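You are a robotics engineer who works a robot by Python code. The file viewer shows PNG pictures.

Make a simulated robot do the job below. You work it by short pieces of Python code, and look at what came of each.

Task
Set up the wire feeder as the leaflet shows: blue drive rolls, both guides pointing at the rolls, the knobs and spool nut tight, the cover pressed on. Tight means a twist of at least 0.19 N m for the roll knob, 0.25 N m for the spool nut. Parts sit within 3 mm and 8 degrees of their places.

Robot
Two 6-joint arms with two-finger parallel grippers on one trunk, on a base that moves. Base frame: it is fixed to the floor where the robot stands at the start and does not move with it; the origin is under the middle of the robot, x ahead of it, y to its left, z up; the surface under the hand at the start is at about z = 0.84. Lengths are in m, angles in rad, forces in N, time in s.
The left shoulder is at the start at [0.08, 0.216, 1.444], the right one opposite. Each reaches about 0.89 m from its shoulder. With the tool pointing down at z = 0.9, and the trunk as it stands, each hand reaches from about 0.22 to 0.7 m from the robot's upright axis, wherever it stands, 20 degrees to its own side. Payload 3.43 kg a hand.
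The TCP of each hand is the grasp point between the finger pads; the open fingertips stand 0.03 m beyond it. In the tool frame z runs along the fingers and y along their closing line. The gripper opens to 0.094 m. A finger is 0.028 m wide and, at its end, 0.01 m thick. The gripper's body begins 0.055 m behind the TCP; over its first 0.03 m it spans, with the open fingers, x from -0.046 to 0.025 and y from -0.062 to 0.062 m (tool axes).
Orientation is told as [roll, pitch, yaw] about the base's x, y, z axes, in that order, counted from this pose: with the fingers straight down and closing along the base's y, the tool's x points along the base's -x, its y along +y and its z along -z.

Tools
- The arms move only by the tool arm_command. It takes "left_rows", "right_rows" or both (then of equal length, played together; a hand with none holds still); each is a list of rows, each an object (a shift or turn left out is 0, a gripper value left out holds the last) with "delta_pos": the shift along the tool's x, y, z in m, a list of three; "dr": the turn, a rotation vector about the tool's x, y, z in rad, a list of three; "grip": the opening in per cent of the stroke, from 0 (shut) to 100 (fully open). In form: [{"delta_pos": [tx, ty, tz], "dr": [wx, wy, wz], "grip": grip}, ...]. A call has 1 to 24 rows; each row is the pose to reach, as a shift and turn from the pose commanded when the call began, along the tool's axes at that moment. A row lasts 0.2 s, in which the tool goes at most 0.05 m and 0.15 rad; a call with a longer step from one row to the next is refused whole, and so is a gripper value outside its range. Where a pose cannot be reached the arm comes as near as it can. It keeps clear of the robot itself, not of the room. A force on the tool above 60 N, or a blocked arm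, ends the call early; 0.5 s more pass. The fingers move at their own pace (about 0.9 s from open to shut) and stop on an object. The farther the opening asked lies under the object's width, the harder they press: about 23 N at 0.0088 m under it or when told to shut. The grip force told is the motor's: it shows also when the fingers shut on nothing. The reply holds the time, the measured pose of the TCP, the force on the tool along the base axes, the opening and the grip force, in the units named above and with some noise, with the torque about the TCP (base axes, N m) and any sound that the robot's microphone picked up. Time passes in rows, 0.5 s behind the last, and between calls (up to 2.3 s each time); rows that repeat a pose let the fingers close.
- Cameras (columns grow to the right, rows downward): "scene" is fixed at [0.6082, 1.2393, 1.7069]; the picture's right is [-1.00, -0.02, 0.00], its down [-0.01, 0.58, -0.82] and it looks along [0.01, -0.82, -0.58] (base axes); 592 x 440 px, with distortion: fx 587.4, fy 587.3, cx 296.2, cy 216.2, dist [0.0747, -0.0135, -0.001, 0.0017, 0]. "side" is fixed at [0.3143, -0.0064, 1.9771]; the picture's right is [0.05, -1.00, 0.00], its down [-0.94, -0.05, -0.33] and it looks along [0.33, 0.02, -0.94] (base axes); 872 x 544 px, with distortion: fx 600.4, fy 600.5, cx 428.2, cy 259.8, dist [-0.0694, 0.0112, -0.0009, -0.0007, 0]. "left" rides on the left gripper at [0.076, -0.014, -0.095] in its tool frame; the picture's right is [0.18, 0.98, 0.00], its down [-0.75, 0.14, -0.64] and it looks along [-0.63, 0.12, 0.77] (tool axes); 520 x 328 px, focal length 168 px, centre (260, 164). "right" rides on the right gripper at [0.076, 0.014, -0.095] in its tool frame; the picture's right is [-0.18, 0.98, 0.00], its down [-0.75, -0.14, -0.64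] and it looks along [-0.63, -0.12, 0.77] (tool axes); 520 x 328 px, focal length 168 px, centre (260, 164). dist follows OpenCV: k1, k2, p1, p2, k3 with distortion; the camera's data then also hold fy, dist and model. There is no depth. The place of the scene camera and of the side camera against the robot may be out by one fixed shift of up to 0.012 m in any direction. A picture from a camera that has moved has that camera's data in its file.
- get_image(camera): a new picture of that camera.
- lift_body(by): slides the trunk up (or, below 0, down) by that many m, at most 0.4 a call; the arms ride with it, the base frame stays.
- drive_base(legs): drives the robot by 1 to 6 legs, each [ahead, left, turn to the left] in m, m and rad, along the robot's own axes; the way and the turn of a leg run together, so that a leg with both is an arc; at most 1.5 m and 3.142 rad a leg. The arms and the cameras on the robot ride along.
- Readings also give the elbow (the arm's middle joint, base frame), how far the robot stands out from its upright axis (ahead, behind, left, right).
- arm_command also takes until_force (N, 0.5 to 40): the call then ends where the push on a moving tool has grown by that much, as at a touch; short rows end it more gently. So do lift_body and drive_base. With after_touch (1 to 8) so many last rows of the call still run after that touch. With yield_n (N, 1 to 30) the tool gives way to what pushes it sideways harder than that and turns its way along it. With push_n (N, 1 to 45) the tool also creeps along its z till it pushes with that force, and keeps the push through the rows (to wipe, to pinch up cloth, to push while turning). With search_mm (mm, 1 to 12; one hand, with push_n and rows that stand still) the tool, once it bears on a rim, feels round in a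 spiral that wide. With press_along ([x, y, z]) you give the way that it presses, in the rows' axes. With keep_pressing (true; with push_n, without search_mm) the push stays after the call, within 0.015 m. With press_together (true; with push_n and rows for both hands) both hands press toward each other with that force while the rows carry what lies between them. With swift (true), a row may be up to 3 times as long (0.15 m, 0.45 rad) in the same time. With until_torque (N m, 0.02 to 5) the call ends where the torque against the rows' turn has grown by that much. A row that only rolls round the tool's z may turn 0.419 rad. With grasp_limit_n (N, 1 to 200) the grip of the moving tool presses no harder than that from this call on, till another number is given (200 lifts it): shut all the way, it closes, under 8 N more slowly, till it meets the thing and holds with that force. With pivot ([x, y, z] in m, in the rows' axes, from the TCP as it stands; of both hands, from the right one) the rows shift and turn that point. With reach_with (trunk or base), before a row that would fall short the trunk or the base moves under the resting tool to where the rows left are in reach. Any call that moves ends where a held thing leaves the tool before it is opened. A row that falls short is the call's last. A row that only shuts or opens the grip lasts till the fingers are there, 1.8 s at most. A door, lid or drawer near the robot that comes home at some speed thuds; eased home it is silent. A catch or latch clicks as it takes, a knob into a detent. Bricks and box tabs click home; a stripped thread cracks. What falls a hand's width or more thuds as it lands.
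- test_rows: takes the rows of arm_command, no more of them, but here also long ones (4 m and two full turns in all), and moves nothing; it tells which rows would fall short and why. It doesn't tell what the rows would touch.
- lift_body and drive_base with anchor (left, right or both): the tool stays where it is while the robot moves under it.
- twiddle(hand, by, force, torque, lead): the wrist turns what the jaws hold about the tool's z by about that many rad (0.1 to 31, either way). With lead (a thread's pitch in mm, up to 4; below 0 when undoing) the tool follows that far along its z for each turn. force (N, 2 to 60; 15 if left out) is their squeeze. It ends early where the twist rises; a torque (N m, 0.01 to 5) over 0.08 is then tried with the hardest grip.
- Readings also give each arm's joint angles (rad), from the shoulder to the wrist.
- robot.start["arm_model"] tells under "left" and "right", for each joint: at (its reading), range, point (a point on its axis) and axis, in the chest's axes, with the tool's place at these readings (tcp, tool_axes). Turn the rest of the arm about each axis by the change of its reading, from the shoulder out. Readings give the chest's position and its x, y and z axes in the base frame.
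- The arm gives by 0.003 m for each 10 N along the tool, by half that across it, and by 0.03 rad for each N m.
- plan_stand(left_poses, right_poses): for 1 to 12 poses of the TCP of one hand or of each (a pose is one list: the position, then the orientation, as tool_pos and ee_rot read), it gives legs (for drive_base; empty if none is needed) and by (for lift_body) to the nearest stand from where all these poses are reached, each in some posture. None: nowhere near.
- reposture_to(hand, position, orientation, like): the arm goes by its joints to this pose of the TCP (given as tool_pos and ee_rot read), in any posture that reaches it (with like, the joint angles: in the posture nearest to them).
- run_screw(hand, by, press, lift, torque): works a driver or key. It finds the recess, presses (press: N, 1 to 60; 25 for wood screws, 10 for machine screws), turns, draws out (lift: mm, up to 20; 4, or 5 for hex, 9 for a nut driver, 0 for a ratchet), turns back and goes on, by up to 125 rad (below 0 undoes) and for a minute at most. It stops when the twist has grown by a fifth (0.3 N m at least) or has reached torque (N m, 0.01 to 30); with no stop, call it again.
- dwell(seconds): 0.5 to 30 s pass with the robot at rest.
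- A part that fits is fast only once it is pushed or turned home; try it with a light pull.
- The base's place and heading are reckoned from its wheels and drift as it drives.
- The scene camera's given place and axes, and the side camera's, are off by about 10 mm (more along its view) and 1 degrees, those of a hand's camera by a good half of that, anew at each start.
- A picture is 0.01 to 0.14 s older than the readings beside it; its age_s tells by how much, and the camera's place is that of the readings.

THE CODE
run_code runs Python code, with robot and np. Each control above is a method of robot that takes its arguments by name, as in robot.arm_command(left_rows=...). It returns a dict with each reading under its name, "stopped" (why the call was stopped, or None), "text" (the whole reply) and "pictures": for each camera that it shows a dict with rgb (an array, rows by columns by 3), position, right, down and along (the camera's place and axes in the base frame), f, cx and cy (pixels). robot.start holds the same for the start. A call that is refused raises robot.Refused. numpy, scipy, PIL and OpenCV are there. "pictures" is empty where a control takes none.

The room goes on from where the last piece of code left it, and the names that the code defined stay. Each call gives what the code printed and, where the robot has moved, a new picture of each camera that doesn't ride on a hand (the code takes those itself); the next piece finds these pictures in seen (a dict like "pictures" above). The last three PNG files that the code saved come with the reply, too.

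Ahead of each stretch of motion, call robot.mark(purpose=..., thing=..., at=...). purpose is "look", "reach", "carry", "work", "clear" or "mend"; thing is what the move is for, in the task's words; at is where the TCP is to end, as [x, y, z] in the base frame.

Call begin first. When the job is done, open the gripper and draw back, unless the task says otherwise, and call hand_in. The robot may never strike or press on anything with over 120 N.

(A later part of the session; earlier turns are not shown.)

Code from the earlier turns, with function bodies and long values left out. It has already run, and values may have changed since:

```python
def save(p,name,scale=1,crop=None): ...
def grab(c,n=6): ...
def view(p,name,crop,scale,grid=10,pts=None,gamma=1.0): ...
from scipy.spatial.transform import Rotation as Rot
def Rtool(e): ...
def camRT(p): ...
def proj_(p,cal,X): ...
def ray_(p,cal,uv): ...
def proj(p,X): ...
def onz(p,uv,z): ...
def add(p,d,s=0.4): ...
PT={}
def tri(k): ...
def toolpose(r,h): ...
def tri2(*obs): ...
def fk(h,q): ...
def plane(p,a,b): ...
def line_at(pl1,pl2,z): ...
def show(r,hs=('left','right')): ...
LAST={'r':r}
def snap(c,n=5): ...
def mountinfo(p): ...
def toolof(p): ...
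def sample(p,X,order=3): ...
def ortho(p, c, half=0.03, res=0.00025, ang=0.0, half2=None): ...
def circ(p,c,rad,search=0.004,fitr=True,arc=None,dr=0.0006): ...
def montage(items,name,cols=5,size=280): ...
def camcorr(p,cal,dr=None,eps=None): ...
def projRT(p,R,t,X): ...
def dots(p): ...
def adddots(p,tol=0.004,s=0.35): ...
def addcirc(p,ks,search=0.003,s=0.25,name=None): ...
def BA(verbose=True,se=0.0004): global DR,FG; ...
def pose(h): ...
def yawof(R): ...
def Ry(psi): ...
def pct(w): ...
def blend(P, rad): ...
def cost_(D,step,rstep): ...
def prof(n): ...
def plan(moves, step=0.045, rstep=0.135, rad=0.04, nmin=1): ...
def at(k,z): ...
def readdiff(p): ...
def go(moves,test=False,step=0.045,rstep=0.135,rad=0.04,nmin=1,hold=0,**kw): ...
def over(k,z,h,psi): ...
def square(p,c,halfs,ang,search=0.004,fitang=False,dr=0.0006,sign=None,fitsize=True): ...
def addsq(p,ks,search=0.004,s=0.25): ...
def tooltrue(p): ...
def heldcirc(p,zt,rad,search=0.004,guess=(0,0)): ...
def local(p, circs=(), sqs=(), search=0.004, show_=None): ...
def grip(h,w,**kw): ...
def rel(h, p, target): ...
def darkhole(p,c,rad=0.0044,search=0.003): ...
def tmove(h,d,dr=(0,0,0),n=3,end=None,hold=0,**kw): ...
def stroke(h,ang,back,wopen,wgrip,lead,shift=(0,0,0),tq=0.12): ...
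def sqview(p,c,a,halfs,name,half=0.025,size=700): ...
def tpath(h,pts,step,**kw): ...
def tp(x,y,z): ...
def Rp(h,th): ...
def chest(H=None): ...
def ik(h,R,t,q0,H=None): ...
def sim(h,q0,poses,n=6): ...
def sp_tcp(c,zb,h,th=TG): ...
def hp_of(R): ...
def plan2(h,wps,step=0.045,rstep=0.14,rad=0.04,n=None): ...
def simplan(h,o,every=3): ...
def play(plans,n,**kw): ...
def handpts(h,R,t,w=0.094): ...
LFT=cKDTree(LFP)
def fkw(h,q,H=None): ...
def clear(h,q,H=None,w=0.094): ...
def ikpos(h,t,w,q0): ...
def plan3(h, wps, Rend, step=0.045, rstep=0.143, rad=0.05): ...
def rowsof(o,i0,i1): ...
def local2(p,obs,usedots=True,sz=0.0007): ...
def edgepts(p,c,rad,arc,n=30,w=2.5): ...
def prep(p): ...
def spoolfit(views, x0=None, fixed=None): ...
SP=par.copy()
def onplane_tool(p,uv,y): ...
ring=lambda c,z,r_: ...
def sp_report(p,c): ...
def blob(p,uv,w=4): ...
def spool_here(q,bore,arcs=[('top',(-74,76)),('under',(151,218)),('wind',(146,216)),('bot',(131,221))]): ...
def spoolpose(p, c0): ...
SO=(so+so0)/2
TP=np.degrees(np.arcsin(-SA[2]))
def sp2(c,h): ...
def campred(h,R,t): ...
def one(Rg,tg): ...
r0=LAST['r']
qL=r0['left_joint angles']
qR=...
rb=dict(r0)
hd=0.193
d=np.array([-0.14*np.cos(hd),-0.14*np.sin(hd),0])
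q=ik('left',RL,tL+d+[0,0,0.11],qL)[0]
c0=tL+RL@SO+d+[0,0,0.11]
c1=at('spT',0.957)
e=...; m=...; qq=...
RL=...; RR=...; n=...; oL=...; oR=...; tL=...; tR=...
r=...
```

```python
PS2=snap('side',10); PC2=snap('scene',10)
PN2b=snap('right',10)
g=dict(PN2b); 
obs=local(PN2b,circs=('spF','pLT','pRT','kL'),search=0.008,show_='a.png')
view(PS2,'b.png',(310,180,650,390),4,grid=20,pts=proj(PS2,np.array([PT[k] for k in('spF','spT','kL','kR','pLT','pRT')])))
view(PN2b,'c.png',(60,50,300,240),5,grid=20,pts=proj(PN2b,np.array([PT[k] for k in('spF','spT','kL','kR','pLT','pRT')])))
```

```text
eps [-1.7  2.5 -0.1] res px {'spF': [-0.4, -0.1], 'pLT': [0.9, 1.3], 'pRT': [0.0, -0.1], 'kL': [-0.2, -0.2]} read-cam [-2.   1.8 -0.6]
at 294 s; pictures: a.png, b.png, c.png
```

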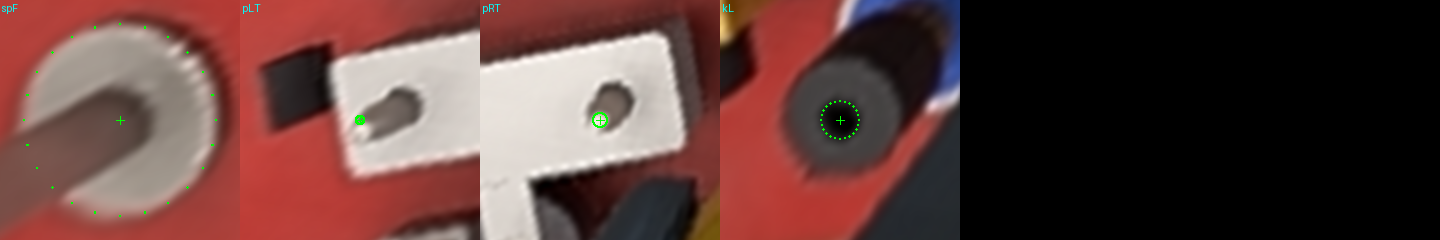

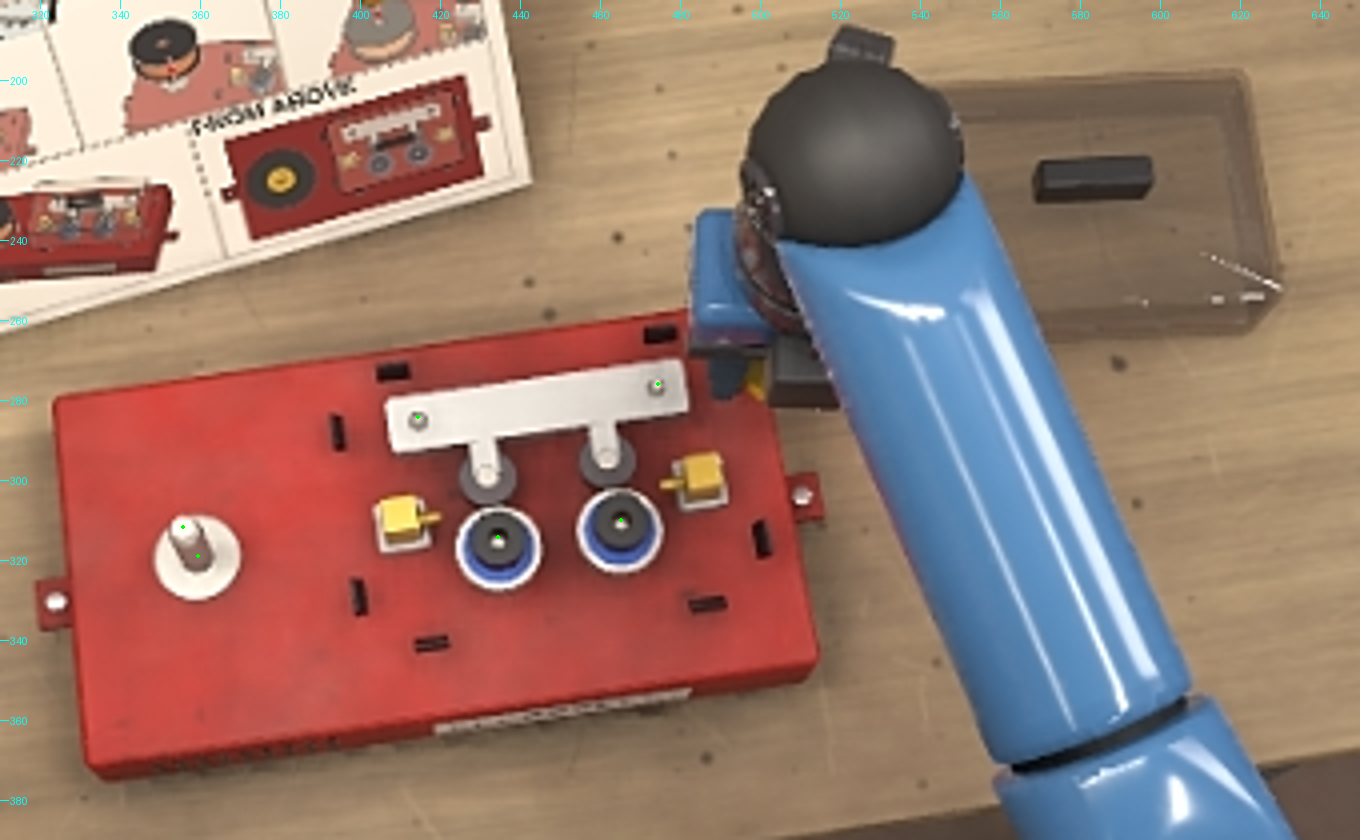

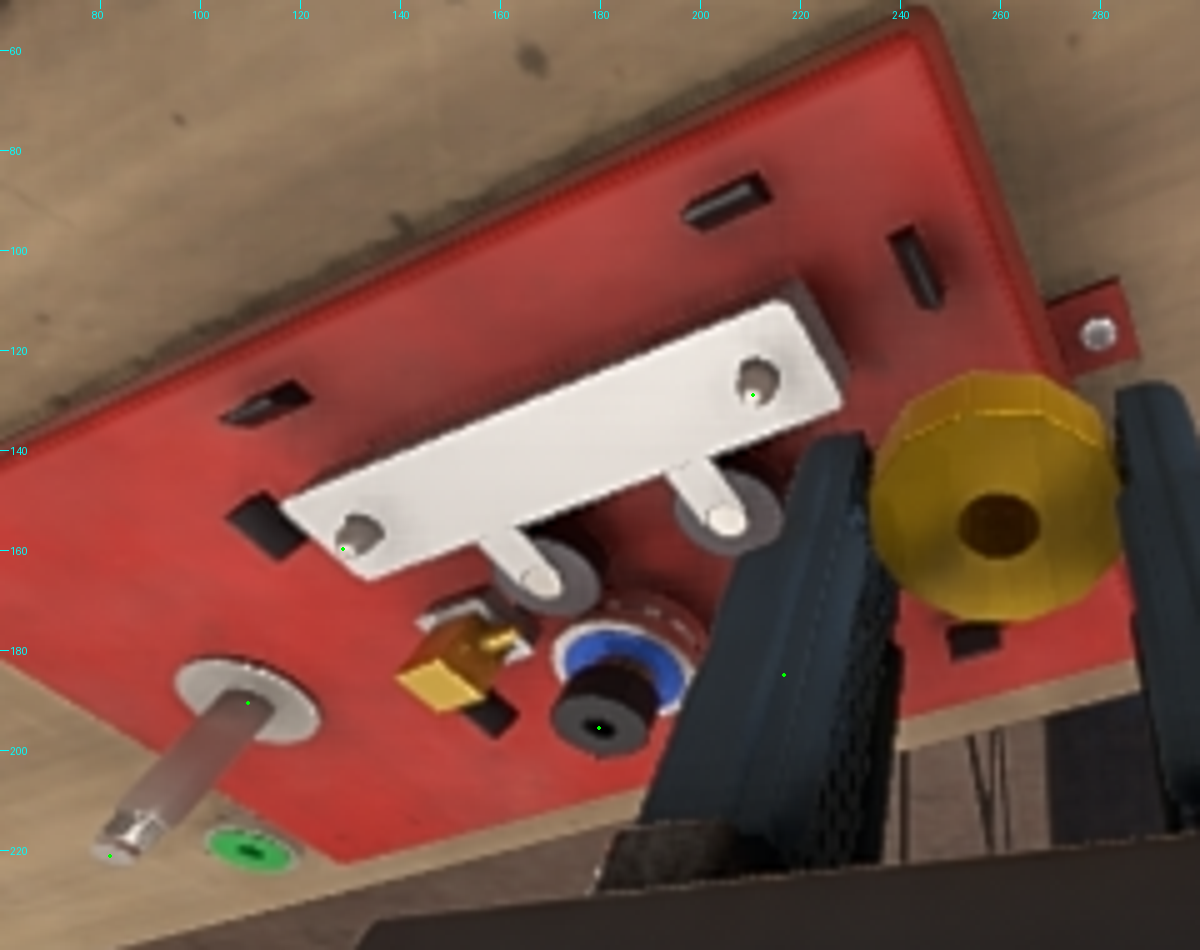

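```python
c1=at('spT',0.955)-np.r_[PN2b['eps'][:2],0]*0.6
HS=-42
oL,n=plan2('left',[(sp2((0.615,0.37,0.965),-6),-6,TP),(sp2(c1,HS),HS,TP)],step=0.04,rad=0.1)
tr=robot.test_rows(left_rows=rowsof(oL,0,n)); print(n,tr['text'])
if 'every row' in tr['text']:
    robot.mark(purpose='carry',thing='spool',at=sp2(c1,HS).round(4).tolist())
    r=play({'left':oL},n)
    PL3=snap('left',10); PR3=snap('right',10); PS3=snap('side',10); PC3=snap('scene',10)
    view(PL3,'a.png',(0,0,520,328),2.5,grid=50); view(PR3,'b.png',(0,120,200,300),6,grid=20)
```

```text
11 every row is in reach
time: 297.1 | left_tool_pos: [0.5609, 0.1588, 0.984] | left_ee_rot: [-0.016, 1.234, 2.391] | left_contact_force: [1.0, 1.1, -10.4] | left_ft_torque: [0.18, 0.21, 0.02] | left_width: 0.0828 | left_finger_force: 22.3 | left_joint angles: [0.471, -0.154, 0.0, 1.566, 1.262, -1.354, 1.47] | left joints allow a turn about the tool's z of: [4.363, -1.396] | trunk travel left (down, up): [-0.834, 0.006] | robot x, y, heading: [0.1488, -0.1187, 0.195] | chest position: [0.1507, -0.1165, 1.5019]
left rows 11 true [0.5608 0.159  0.9846] err mm [ 2.4  2.  -0.4] h,pitch [-42.01  19.16] roll -0.38
at 297 s; pictures: scene, side, a.png, b.png
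```

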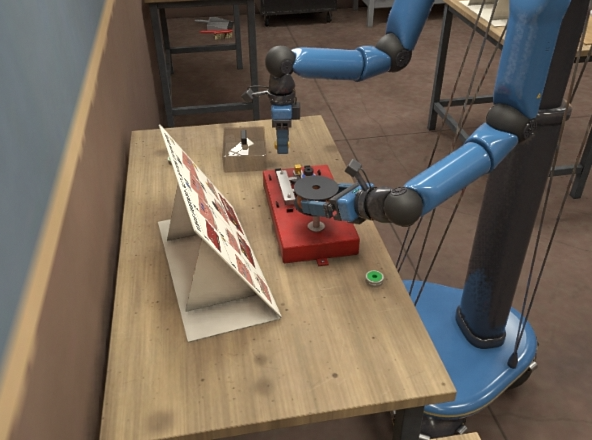

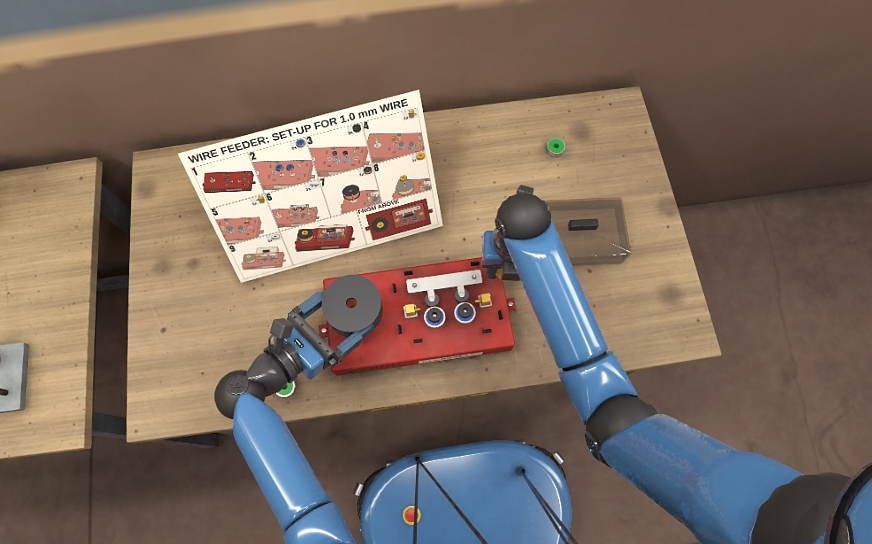

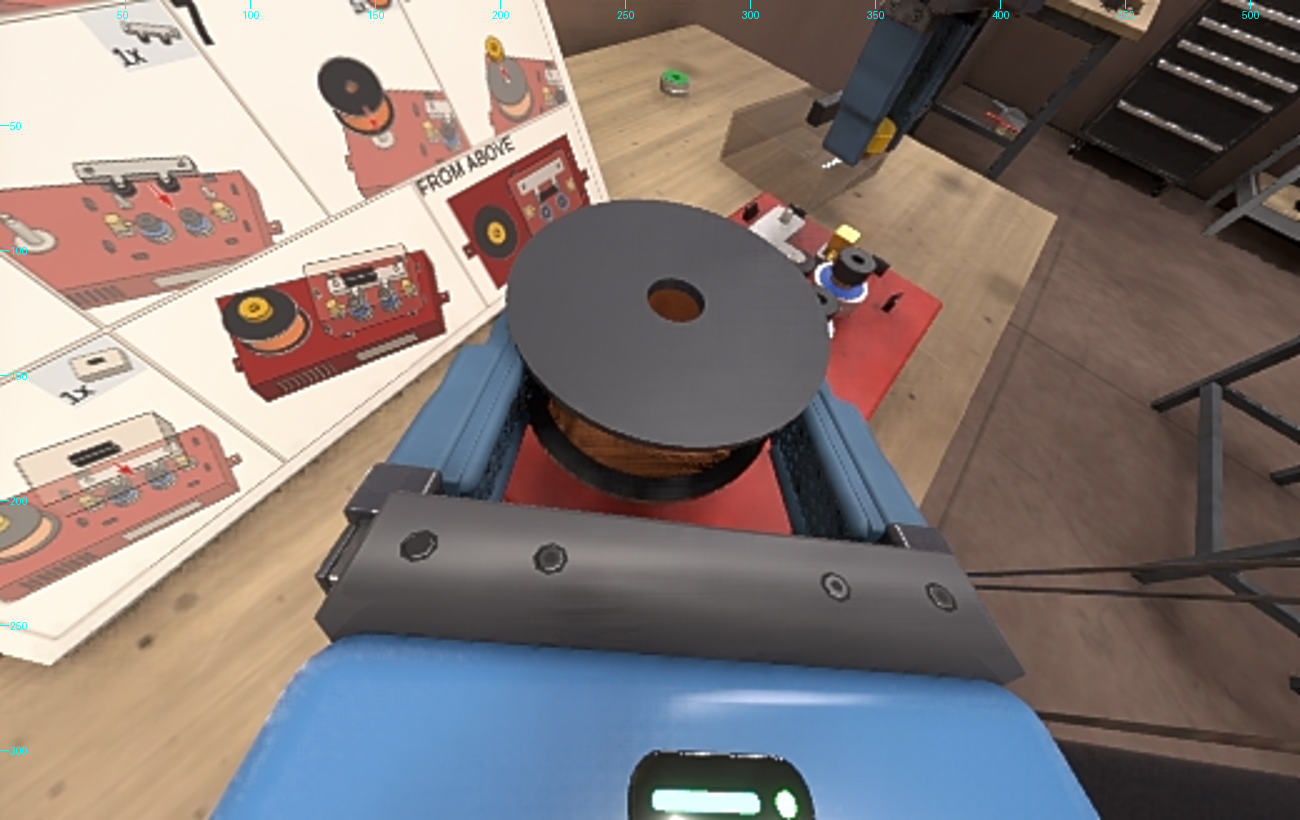

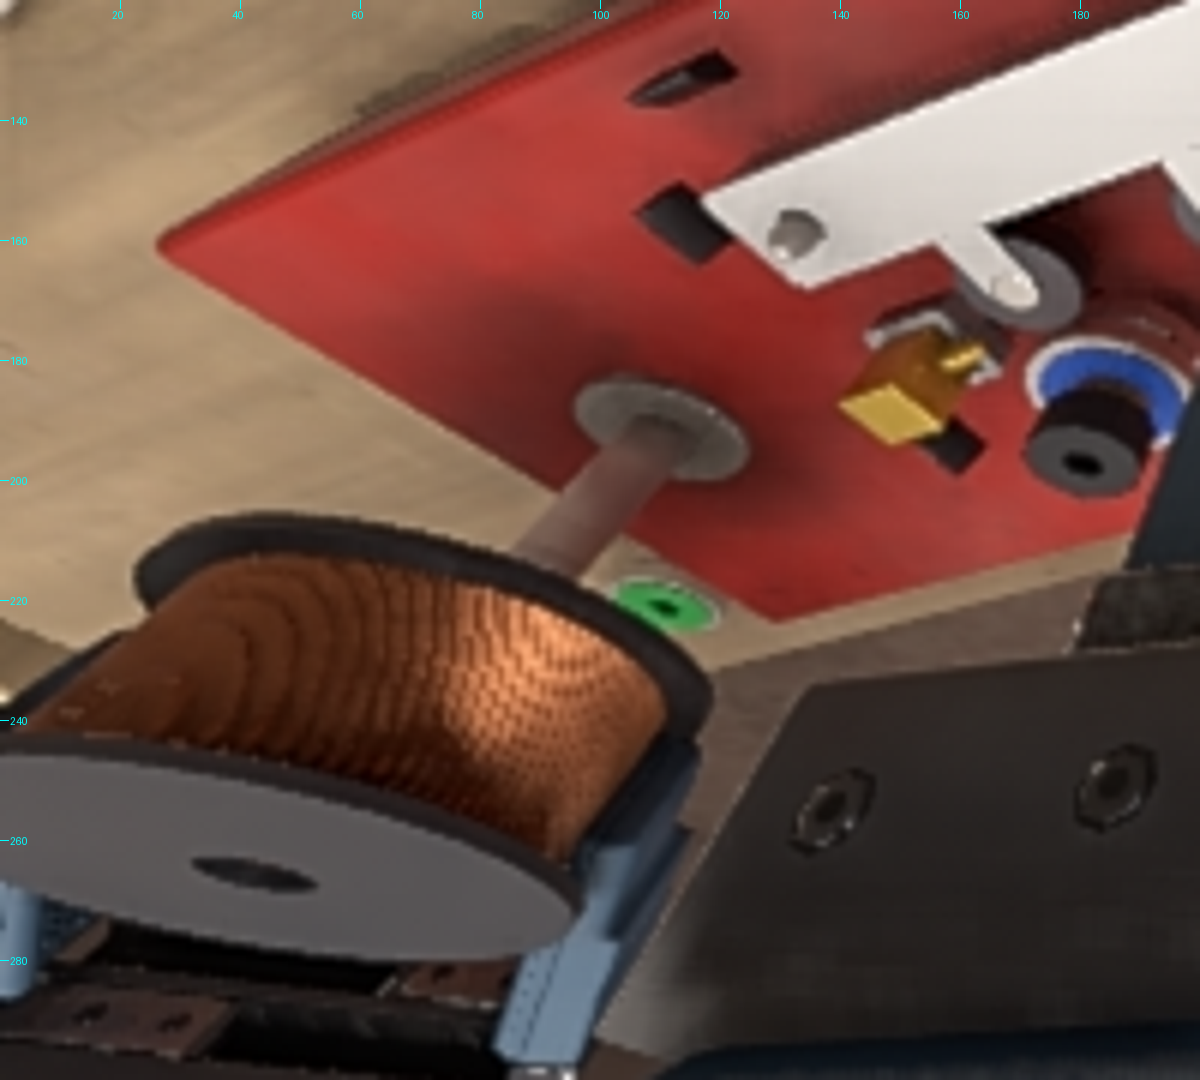

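```python
RL,tL=pose('left'); cb=tL+RL@SO; ct=cb+[0,0,SP[1]]; print('pred top',ct.round(4))
local(PR3,circs=('spF','pRT','kL'),search=0.005)
items=[];obs=[]
for p,nm in((PS3,'side'),(PC3,'scene'),(PR3,'right')):
    g=dict(p); g['rgb']=255*(np.asarray(p['rgb'])/255.)**0.6
    for k in('_f',): g.pop(k,None)
    c,rr,s=circ(g,ct,SP[0],0.008,fitr=False); c2,rr2,s2=circ(g,ct,0.009,0.008,fitr=False)
    print(nm,'rim',((c-at('spT',ct[2]))*1000).round(1),'hole',((c2-at('spT',ct[2]))*1000).round(1))
    items.append((g,c,0.06,SP[0],nm)); obs.append((p,proj(p,c)[0]))
montage(items,'a.png',3,420)
print('tri',((tri2(*obs)-at('spT',ct[2]))*1000).round(1), 'side+scene',((tri2(*obs[:2])-at('spT',ct[2]))*1000).round(1),'side+right',((tri2(obs[0],obs[2])-at('spT',ct[2]))*1000).round(1))
for p,nm in((PS2,'side'),(PC2,'scene')):
    c,rr,s=circ(p,PT['spF'],0.02,0.004); print(nm,'spF',((c-PT['spF'])*1000).round(1),rr)
    c,rr,s=circ(p,PT['spT'],0.006,0.004,fitr=False); print(nm,'spT',((c-PT['spT'])*1000).round(1),rr)
print(spoolpose(PL3,cb))
```

```text
pred top [0.5851 0.1364 0.9992]
eps [1.  1.8 0.3] res px {'spF': [-0.3, -0.2], 'pRT': [0.3, 0.2], 'kL': [-0.1, -0.0]} read-cam [0.8 1.3 1.2]
side rim [1.1 1.2 0. ] hole [1.2 1.1 0. ]
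scene rim [1. 2. 0.] hole [1.2 2.  0. ]
right rim [ 3.7 -2.   0. ] hole [ 3.  -2.1  0. ]
tri [ 1.3  1.3 -0.7] side+scene [ 1.1  1.2 -0.4] side+right [ 1.5  1.4 -0.9]
side spF [-0.4  0.3  0. ] 0.019847416200602423
side spT [-0.5 -1.   0. ] 0.006
scene spF [-0.6  0.2  0. ] 0.019932850189679083
scene spT [-0.7  1.6  0. ] 0.006
spool [0.5851 0.1362 0.9547] axis tilt [ 0.58 -1.14] in tool [-17.36   0.89  41.25] [ 0.9513  0.0014 -0.3083] sd 1.41 116
(array([-0.01735782,  0.00089498,  0.04125117]), array([ 0.95128134,  0.00139734, -0.30832103]))
at 297 s; pictures: a.png, l.png
```

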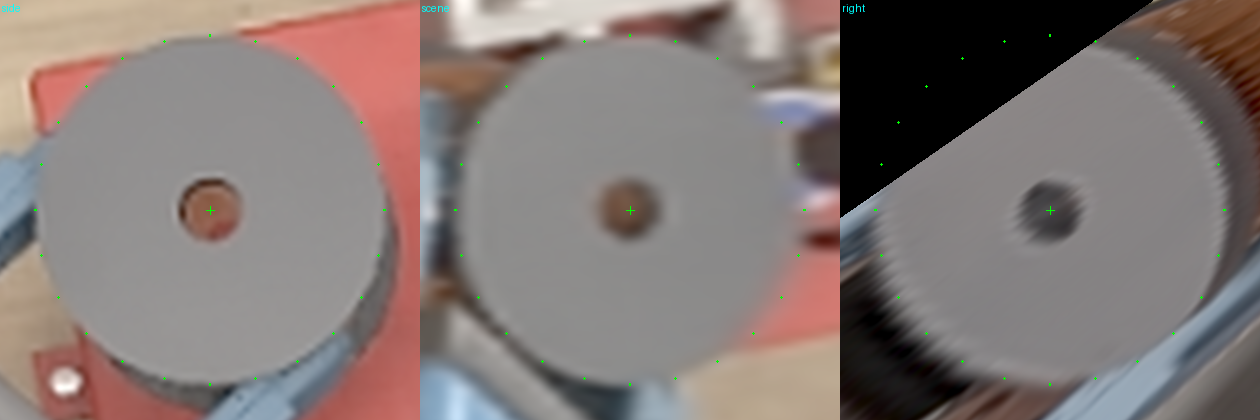

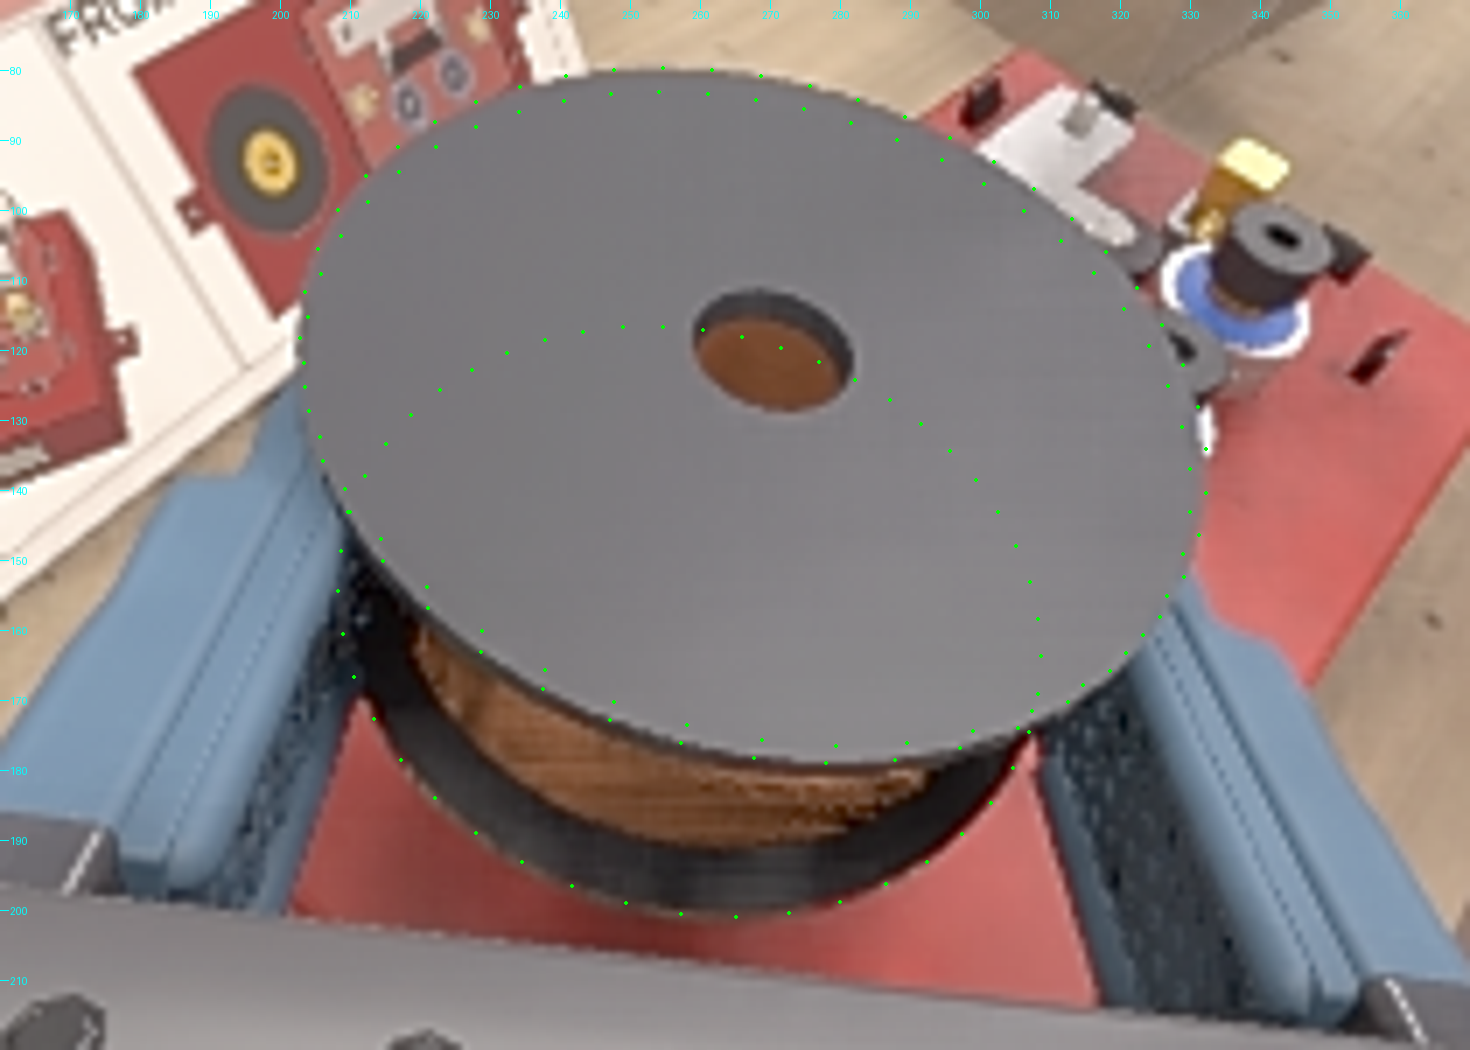

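```python
def wmove(h,pts,R=None,rv=np.zeros(3),piv=np.zeros(3),step=0.005,**kw):
    # pts: shifts (base axes) of the point piv (tool frame); rv: turn (base axes), done on the first leg
    if R is None: R,_=pose(h)
    P=[np.zeros(3)]+[np.array(x,float) for x in pts]; rows=[]
    for j,(a,b) in enumerate(zip(P[:-1],P[1:])):
        st=step[j] if np.ndim(step) else step
        n=max(1,int(np.ceil(np.linalg.norm(b-a)/st)))
        for i in range(n):
            f=(i+1)/n; w=np.array(rv)*(f if j==0 else 1); Q=Rot.from_rotvec(w).as_matrix()
            d=a+(b-a)*f+R@piv-Q@R@piv
            rows.append(dict(delta_pos=(R.T@d).tolist(),dr=(R.T@w).tolist()))
    r=robot.arm_command(**{h+'_rows':rows},**kw); LAST['r']=r; show(r,(h,)); return r
ax=np.radians([0.58,-1.14])*0.7; rv=np.cross(np.r_[ax,1],[0,0,1])
robot.mark(purpose='carry',thing='spool',at=(tL+[-0.001,-0.0016,-0.064]).round(4).tolist())
r=wmove('left',[(-0.0012,-0.0015,-0.007),(-0.0012,-0.0015,-0.068)],RL,rv,SO,step=[0.004,0.005],until_force=4)
RL,tL=pose('left'); print('bottom',(tL+RL@SO).round(4),hp_of(RL))
PL4=snap('left'); PR4=snap('right'); view(PL4,'a.png',(130,50,420,250),4,grid=50); view(PR4,'b.png',(0,120,200,300),5,grid=20)
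```

```text
time: 299.2 | left_tool_pos: [0.5593, 0.1567, 0.9565] | left_ee_rot: [0.001, 1.253, 2.412] | left_contact_force: [2.6, 1.6, -8.2] | left_ft_torque: [0.23, 0.12, 0.08] | left_width: 0.0828 | left_finger_force: 22.7 | left_joint angles: [0.475, -0.134, 0.0, 1.443, 1.302, -1.328, 1.37] | left joints allow a turn about the tool's z of: [4.363, -1.571] | trunk travel left (down, up): [-0.834, 0.006] | robot x, y, heading: [0.1488, -0.1187, 0.195] | chest position: [0.1511, -0.1163, 1.502] | stopped in row 8 (left hand): the force on the tool changed by as much as was asked; the commanded pose now lies on the row's line, as far along as the tool got
bottom [0.5824 0.1339 0.9271] (np.float64(-41.80131472323747), np.float64(18.161096380611546))
at 299 s; pictures: scene, side, a.png, b.png
```

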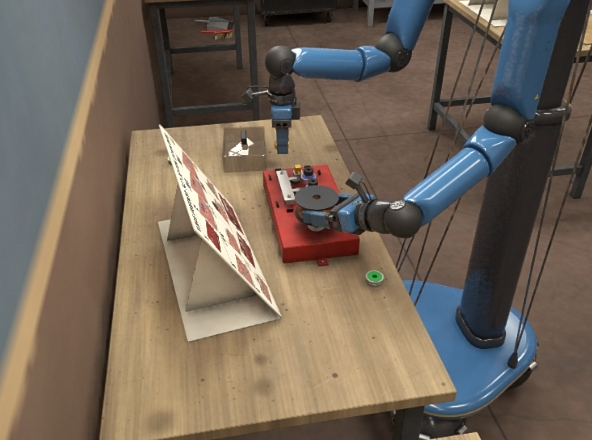

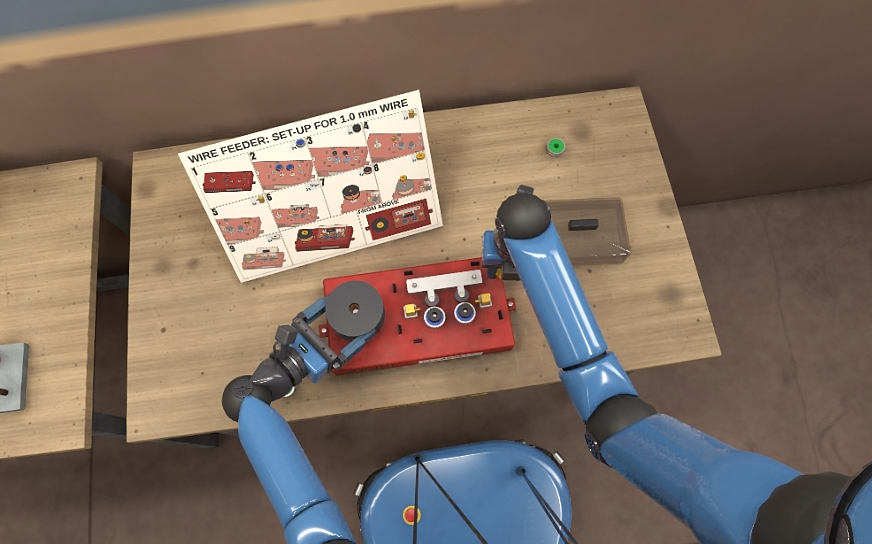

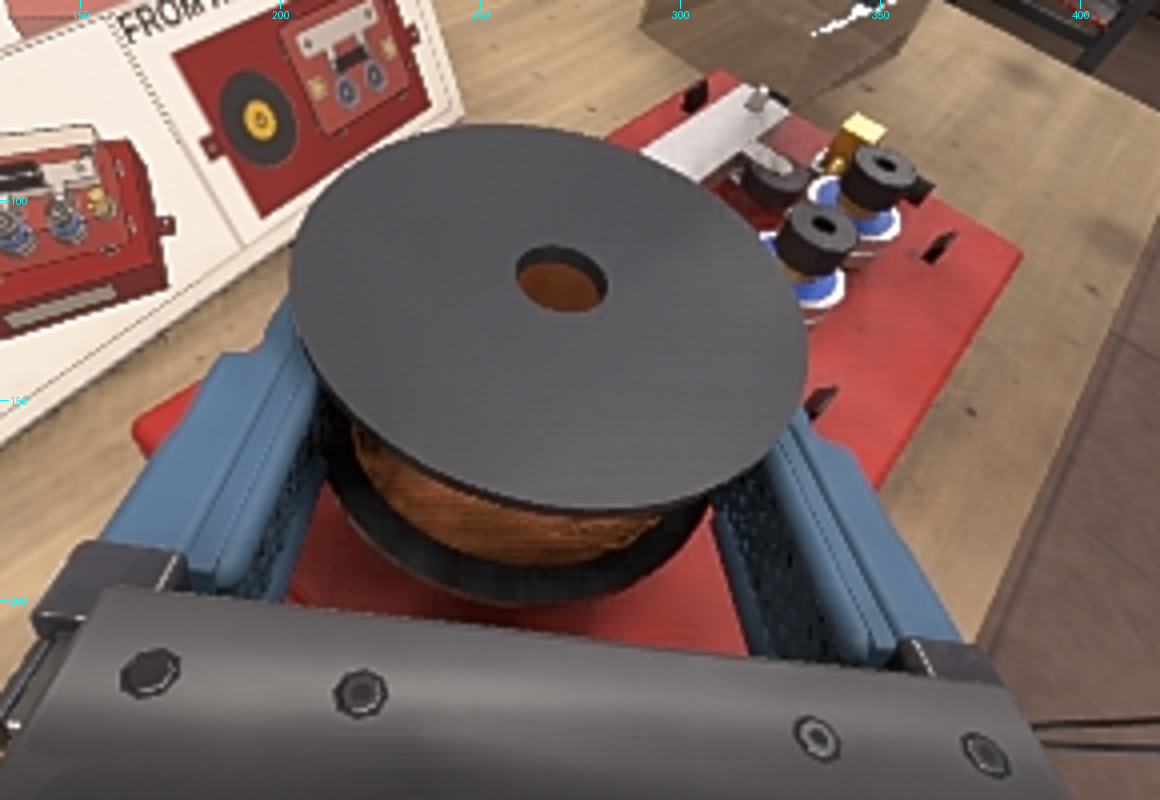

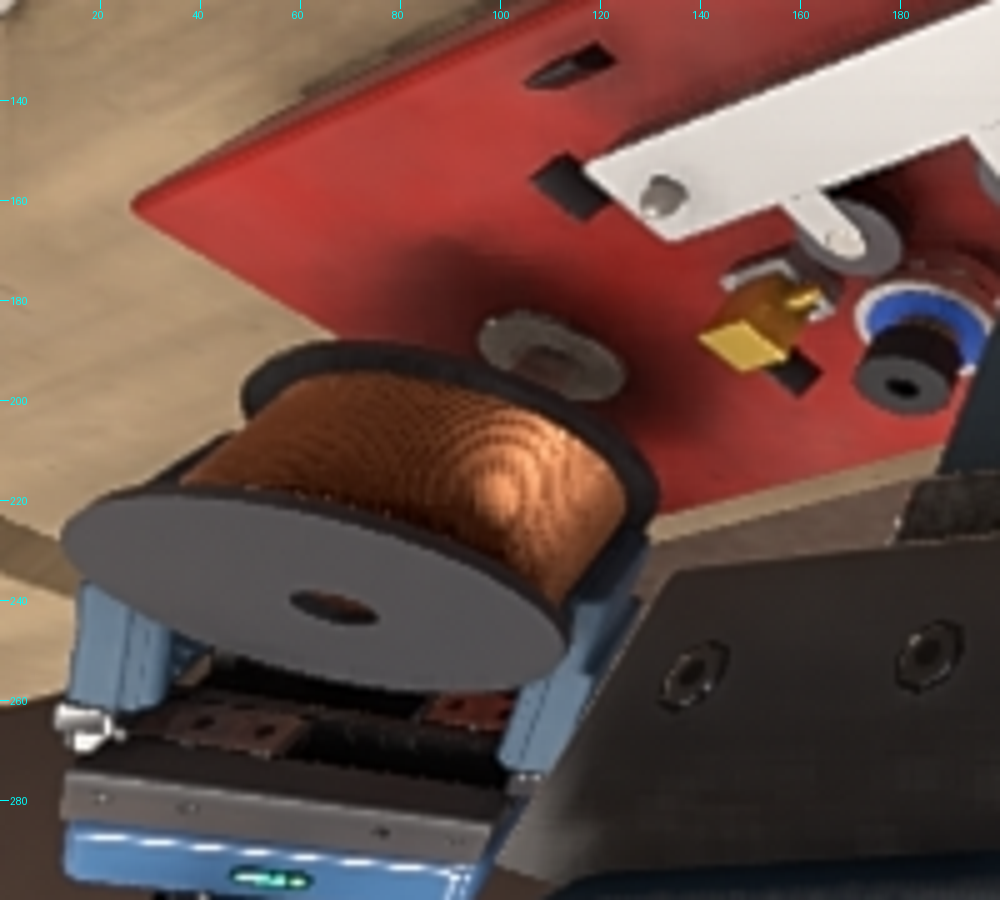

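```python
r=wmove('left',[(0.0008,0.0005,-0.004),(0.0008,0.0005,-0.041)],RL,step=[0.004,0.005],until_force=7)
RL,tL=pose('left'); print('bottom',(tL+RL@SO).round(4),hp_of(RL))
PL4=snap('left'); PR4=snap('right'); view(PL4,'a.png',(130,50,420,250),4,grid=50); view(PR4,'b.png',(0,120,200,300),5,grid=20)
```

```text
time: 301.9 | left_tool_pos: [0.5589, 0.1564, 0.921] | left_ee_rot: [0.006, 1.26, 2.415] | left_contact_force: [0.3, 2.6, -6.6] | left_ft_torque: [0.08, 0.05, 0.06] | left_width: 0.0828 | left_finger_force: 22.9 | left_joint angles: [0.475, -0.086, 0.0, 1.271, 1.337, -1.302, 1.244] | left joints allow a turn about the tool's z of: [4.189, -1.745] | trunk travel left (down, up): [-0.834, 0.006] | robot x, y, heading: [0.1488, -0.1187, 0.195] | chest position: [0.1509, -0.1161, 1.5019] | stopped in row 10 (left hand): the force on the tool changed by as much as was asked; the commanded pose now lies on the row's line, as far along as the tool got
bottom [0.5829 0.1338 0.8912] (np.float64(-41.880343399603696), np.float64(17.937864899745147))
at 302 s; pictures: scene, side, a.png, b.png
```

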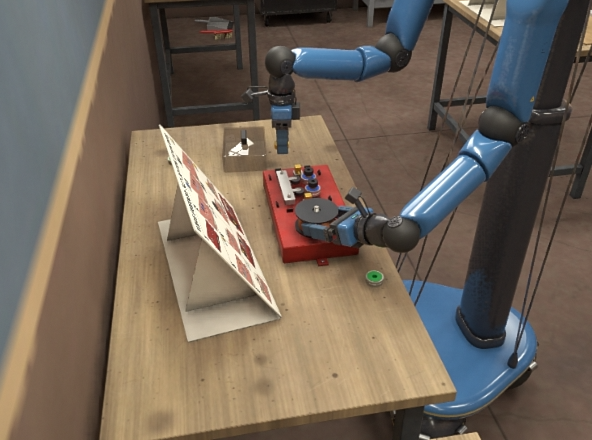

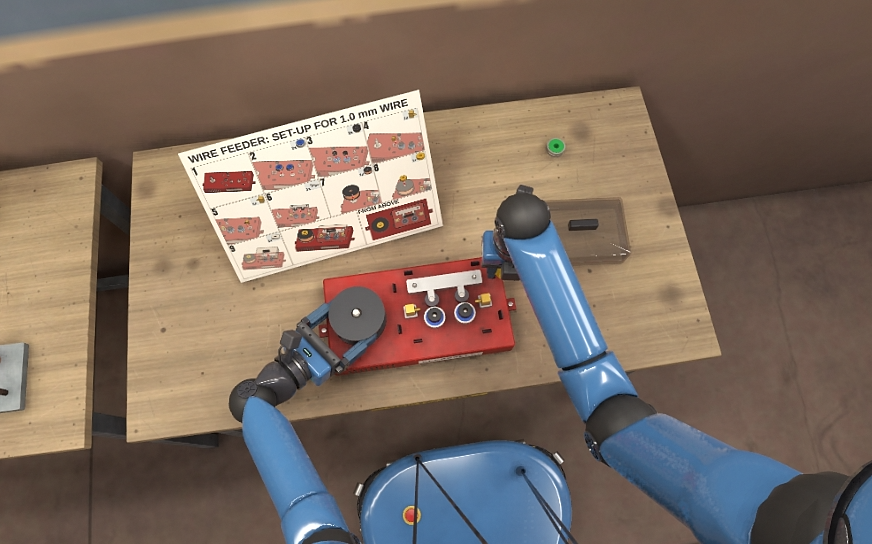

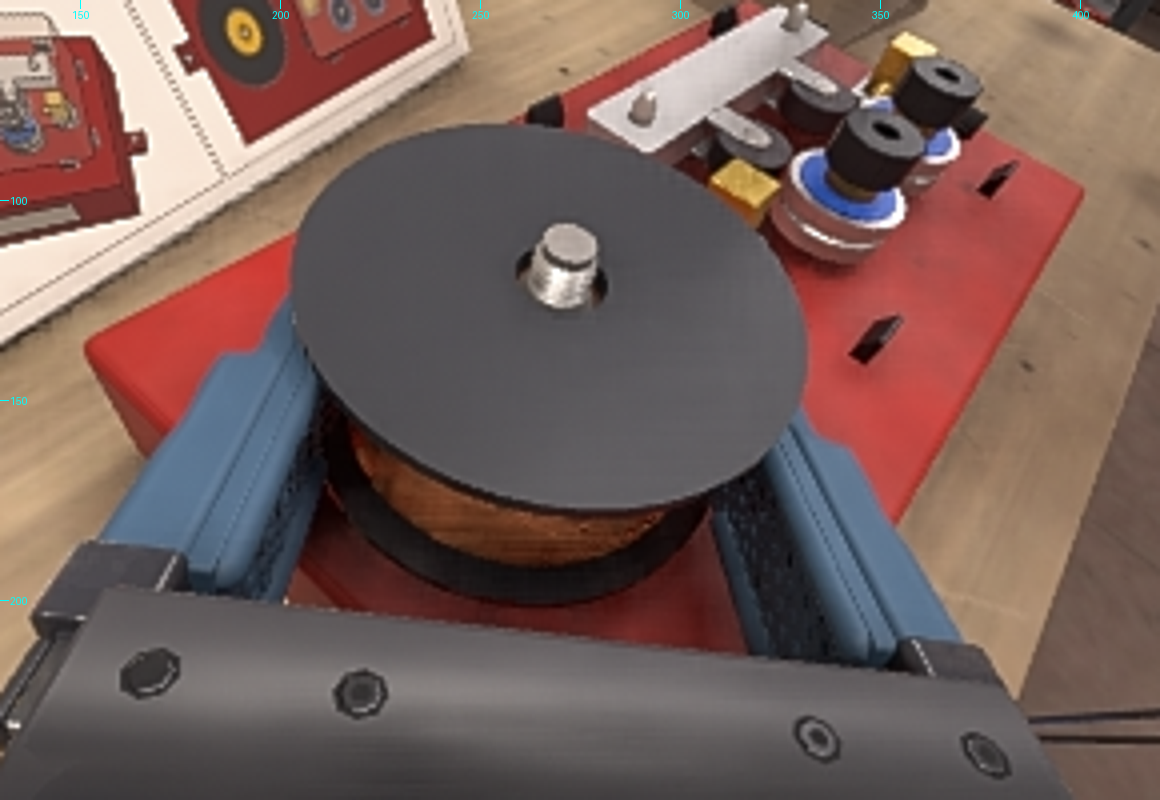

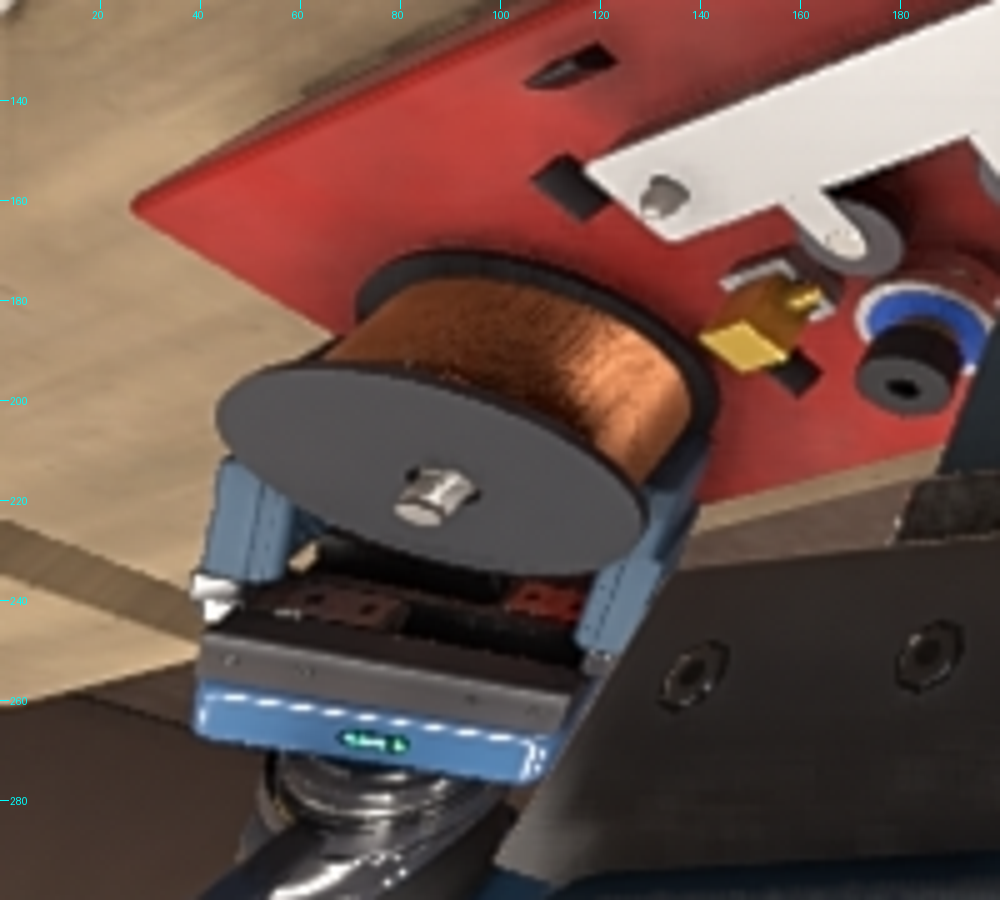

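```python
r=wmove('left',[(0,0.0003,-0.005)],RL,step=0.001,until_force=11)
RL,tL=pose('left'); print('bottom',(tL+RL@SO).round(4),hp_of(RL))
PL5=snap('left'); view(PL5,'a.png',(130,50,420,250),4,grid=50)
```

```text
time: 303.7 | left_tool_pos: [0.5587, 0.1565, 0.9206] | left_ee_rot: [-0.008, 1.264, 2.403] | left_contact_force: [2.9, 0.0, -4.0] | left_ft_torque: [0.09, -0.11, -0.01] | left_width: 0.0828 | left_finger_force: 23.1 | left_joint angles: [0.478, -0.082, 0.0, 1.26, 1.346, -1.304, 1.232] | left joints allow a turn about the tool's z of: [4.189, -1.745] | trunk travel left (down, up): [-0.834, 0.006] | robot x, y, heading: [0.1488, -0.1187, 0.195] | chest position: [0.1503, -0.117, 1.5019] | stopped in row 6 (left hand): the force on the tool changed by as much as was asked; the commanded pose now lies on the row's line, as far along as the tool got
bottom [0.5826 0.1341 0.8928] (np.float64(-41.946336815341134), np.float64(17.559331287315075))
at 304 s; pictures: scene, side, a.png
```

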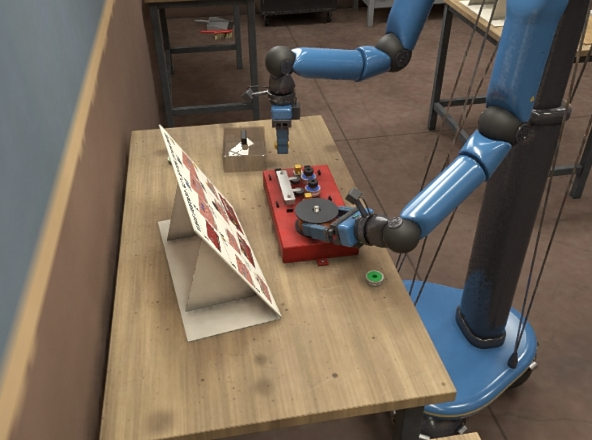

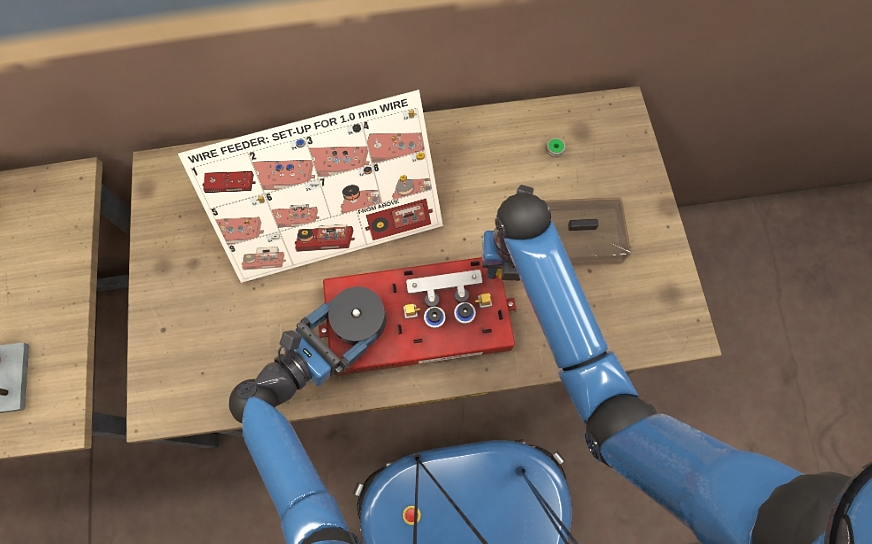

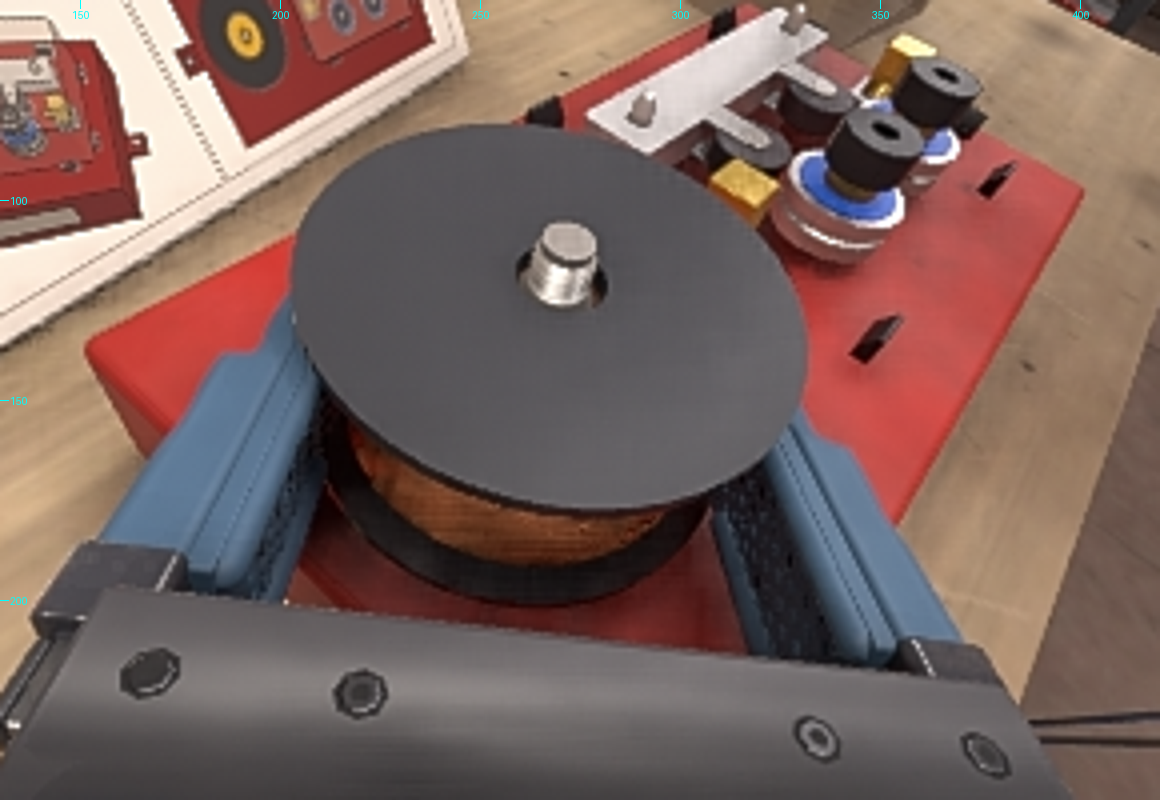

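```python
robot.mark(purpose='clear',thing='spool',at=[0.47,0.235,0.955])
r=grip('left',0.094)
RL,tL=pose('left'); print(tL,hp_of(RL))
e=np.array([np.cos(np.radians(HS)),np.sin(np.radians(HS)),0])
r=wmove('left',[-0.025*e+[0,0,0.004]],RL,step=0.005,until_force=8)
PL5=snap('left'); view(PL5,'a.png',(130,20,420,250),4,grid=50)
```

```text
time: 305.3 | left_tool_pos: [0.5594, 0.1565, 0.9206] | left_ee_rot: [0.013, 1.253, 2.42] | left_contact_force: [0.1, 0.5, -0.2] | left_mean force: [0.09, -0.07, -0.76] | left_ft_torque: [0.0, 0.0, -0.02] | left_width: 0.094 | left_finger_force: 0.0 | left_joint angles: [0.473, -0.082, 0.0, 1.267, 1.332, -1.299, 1.25] | left joints allow a turn about the tool's z of: [4.189, -1.745] | trunk travel left (down, up): [-0.834, 0.006] | robot x, y, heading: [0.1488, -0.1187, 0.195] | chest position: [0.1493, -0.1173, 1.5022]
[0.5586214  0.15688076 0.92138259] (np.float64(-41.91219694952098), np.float64(18.26521167285852))
time: 306.9 | left_tool_pos: [0.5392, 0.1727, 0.9238] | left_ee_rot: [0.013, 1.251, 2.423] | left_contact_force: [-0.4, 0.4, -0.2] | left_ft_torque: [0.01, -0.01, 0.0] | left_width: 0.094 | left_finger_force: 0.0 | left_joint angles: [0.559, -0.098, 0.0, 1.297, 1.302, -1.377, 1.243] | left joints allow a turn about the tool's z of: [4.189, -1.745] | trunk travel left (down, up): [-0.834, 0.006] | robot x, y, heading: [0.1488, -0.1187, 0.195] | chest position: [0.1494, -0.1174, 1.5022]
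at 307 s; pictures: scene, side, a.png
```

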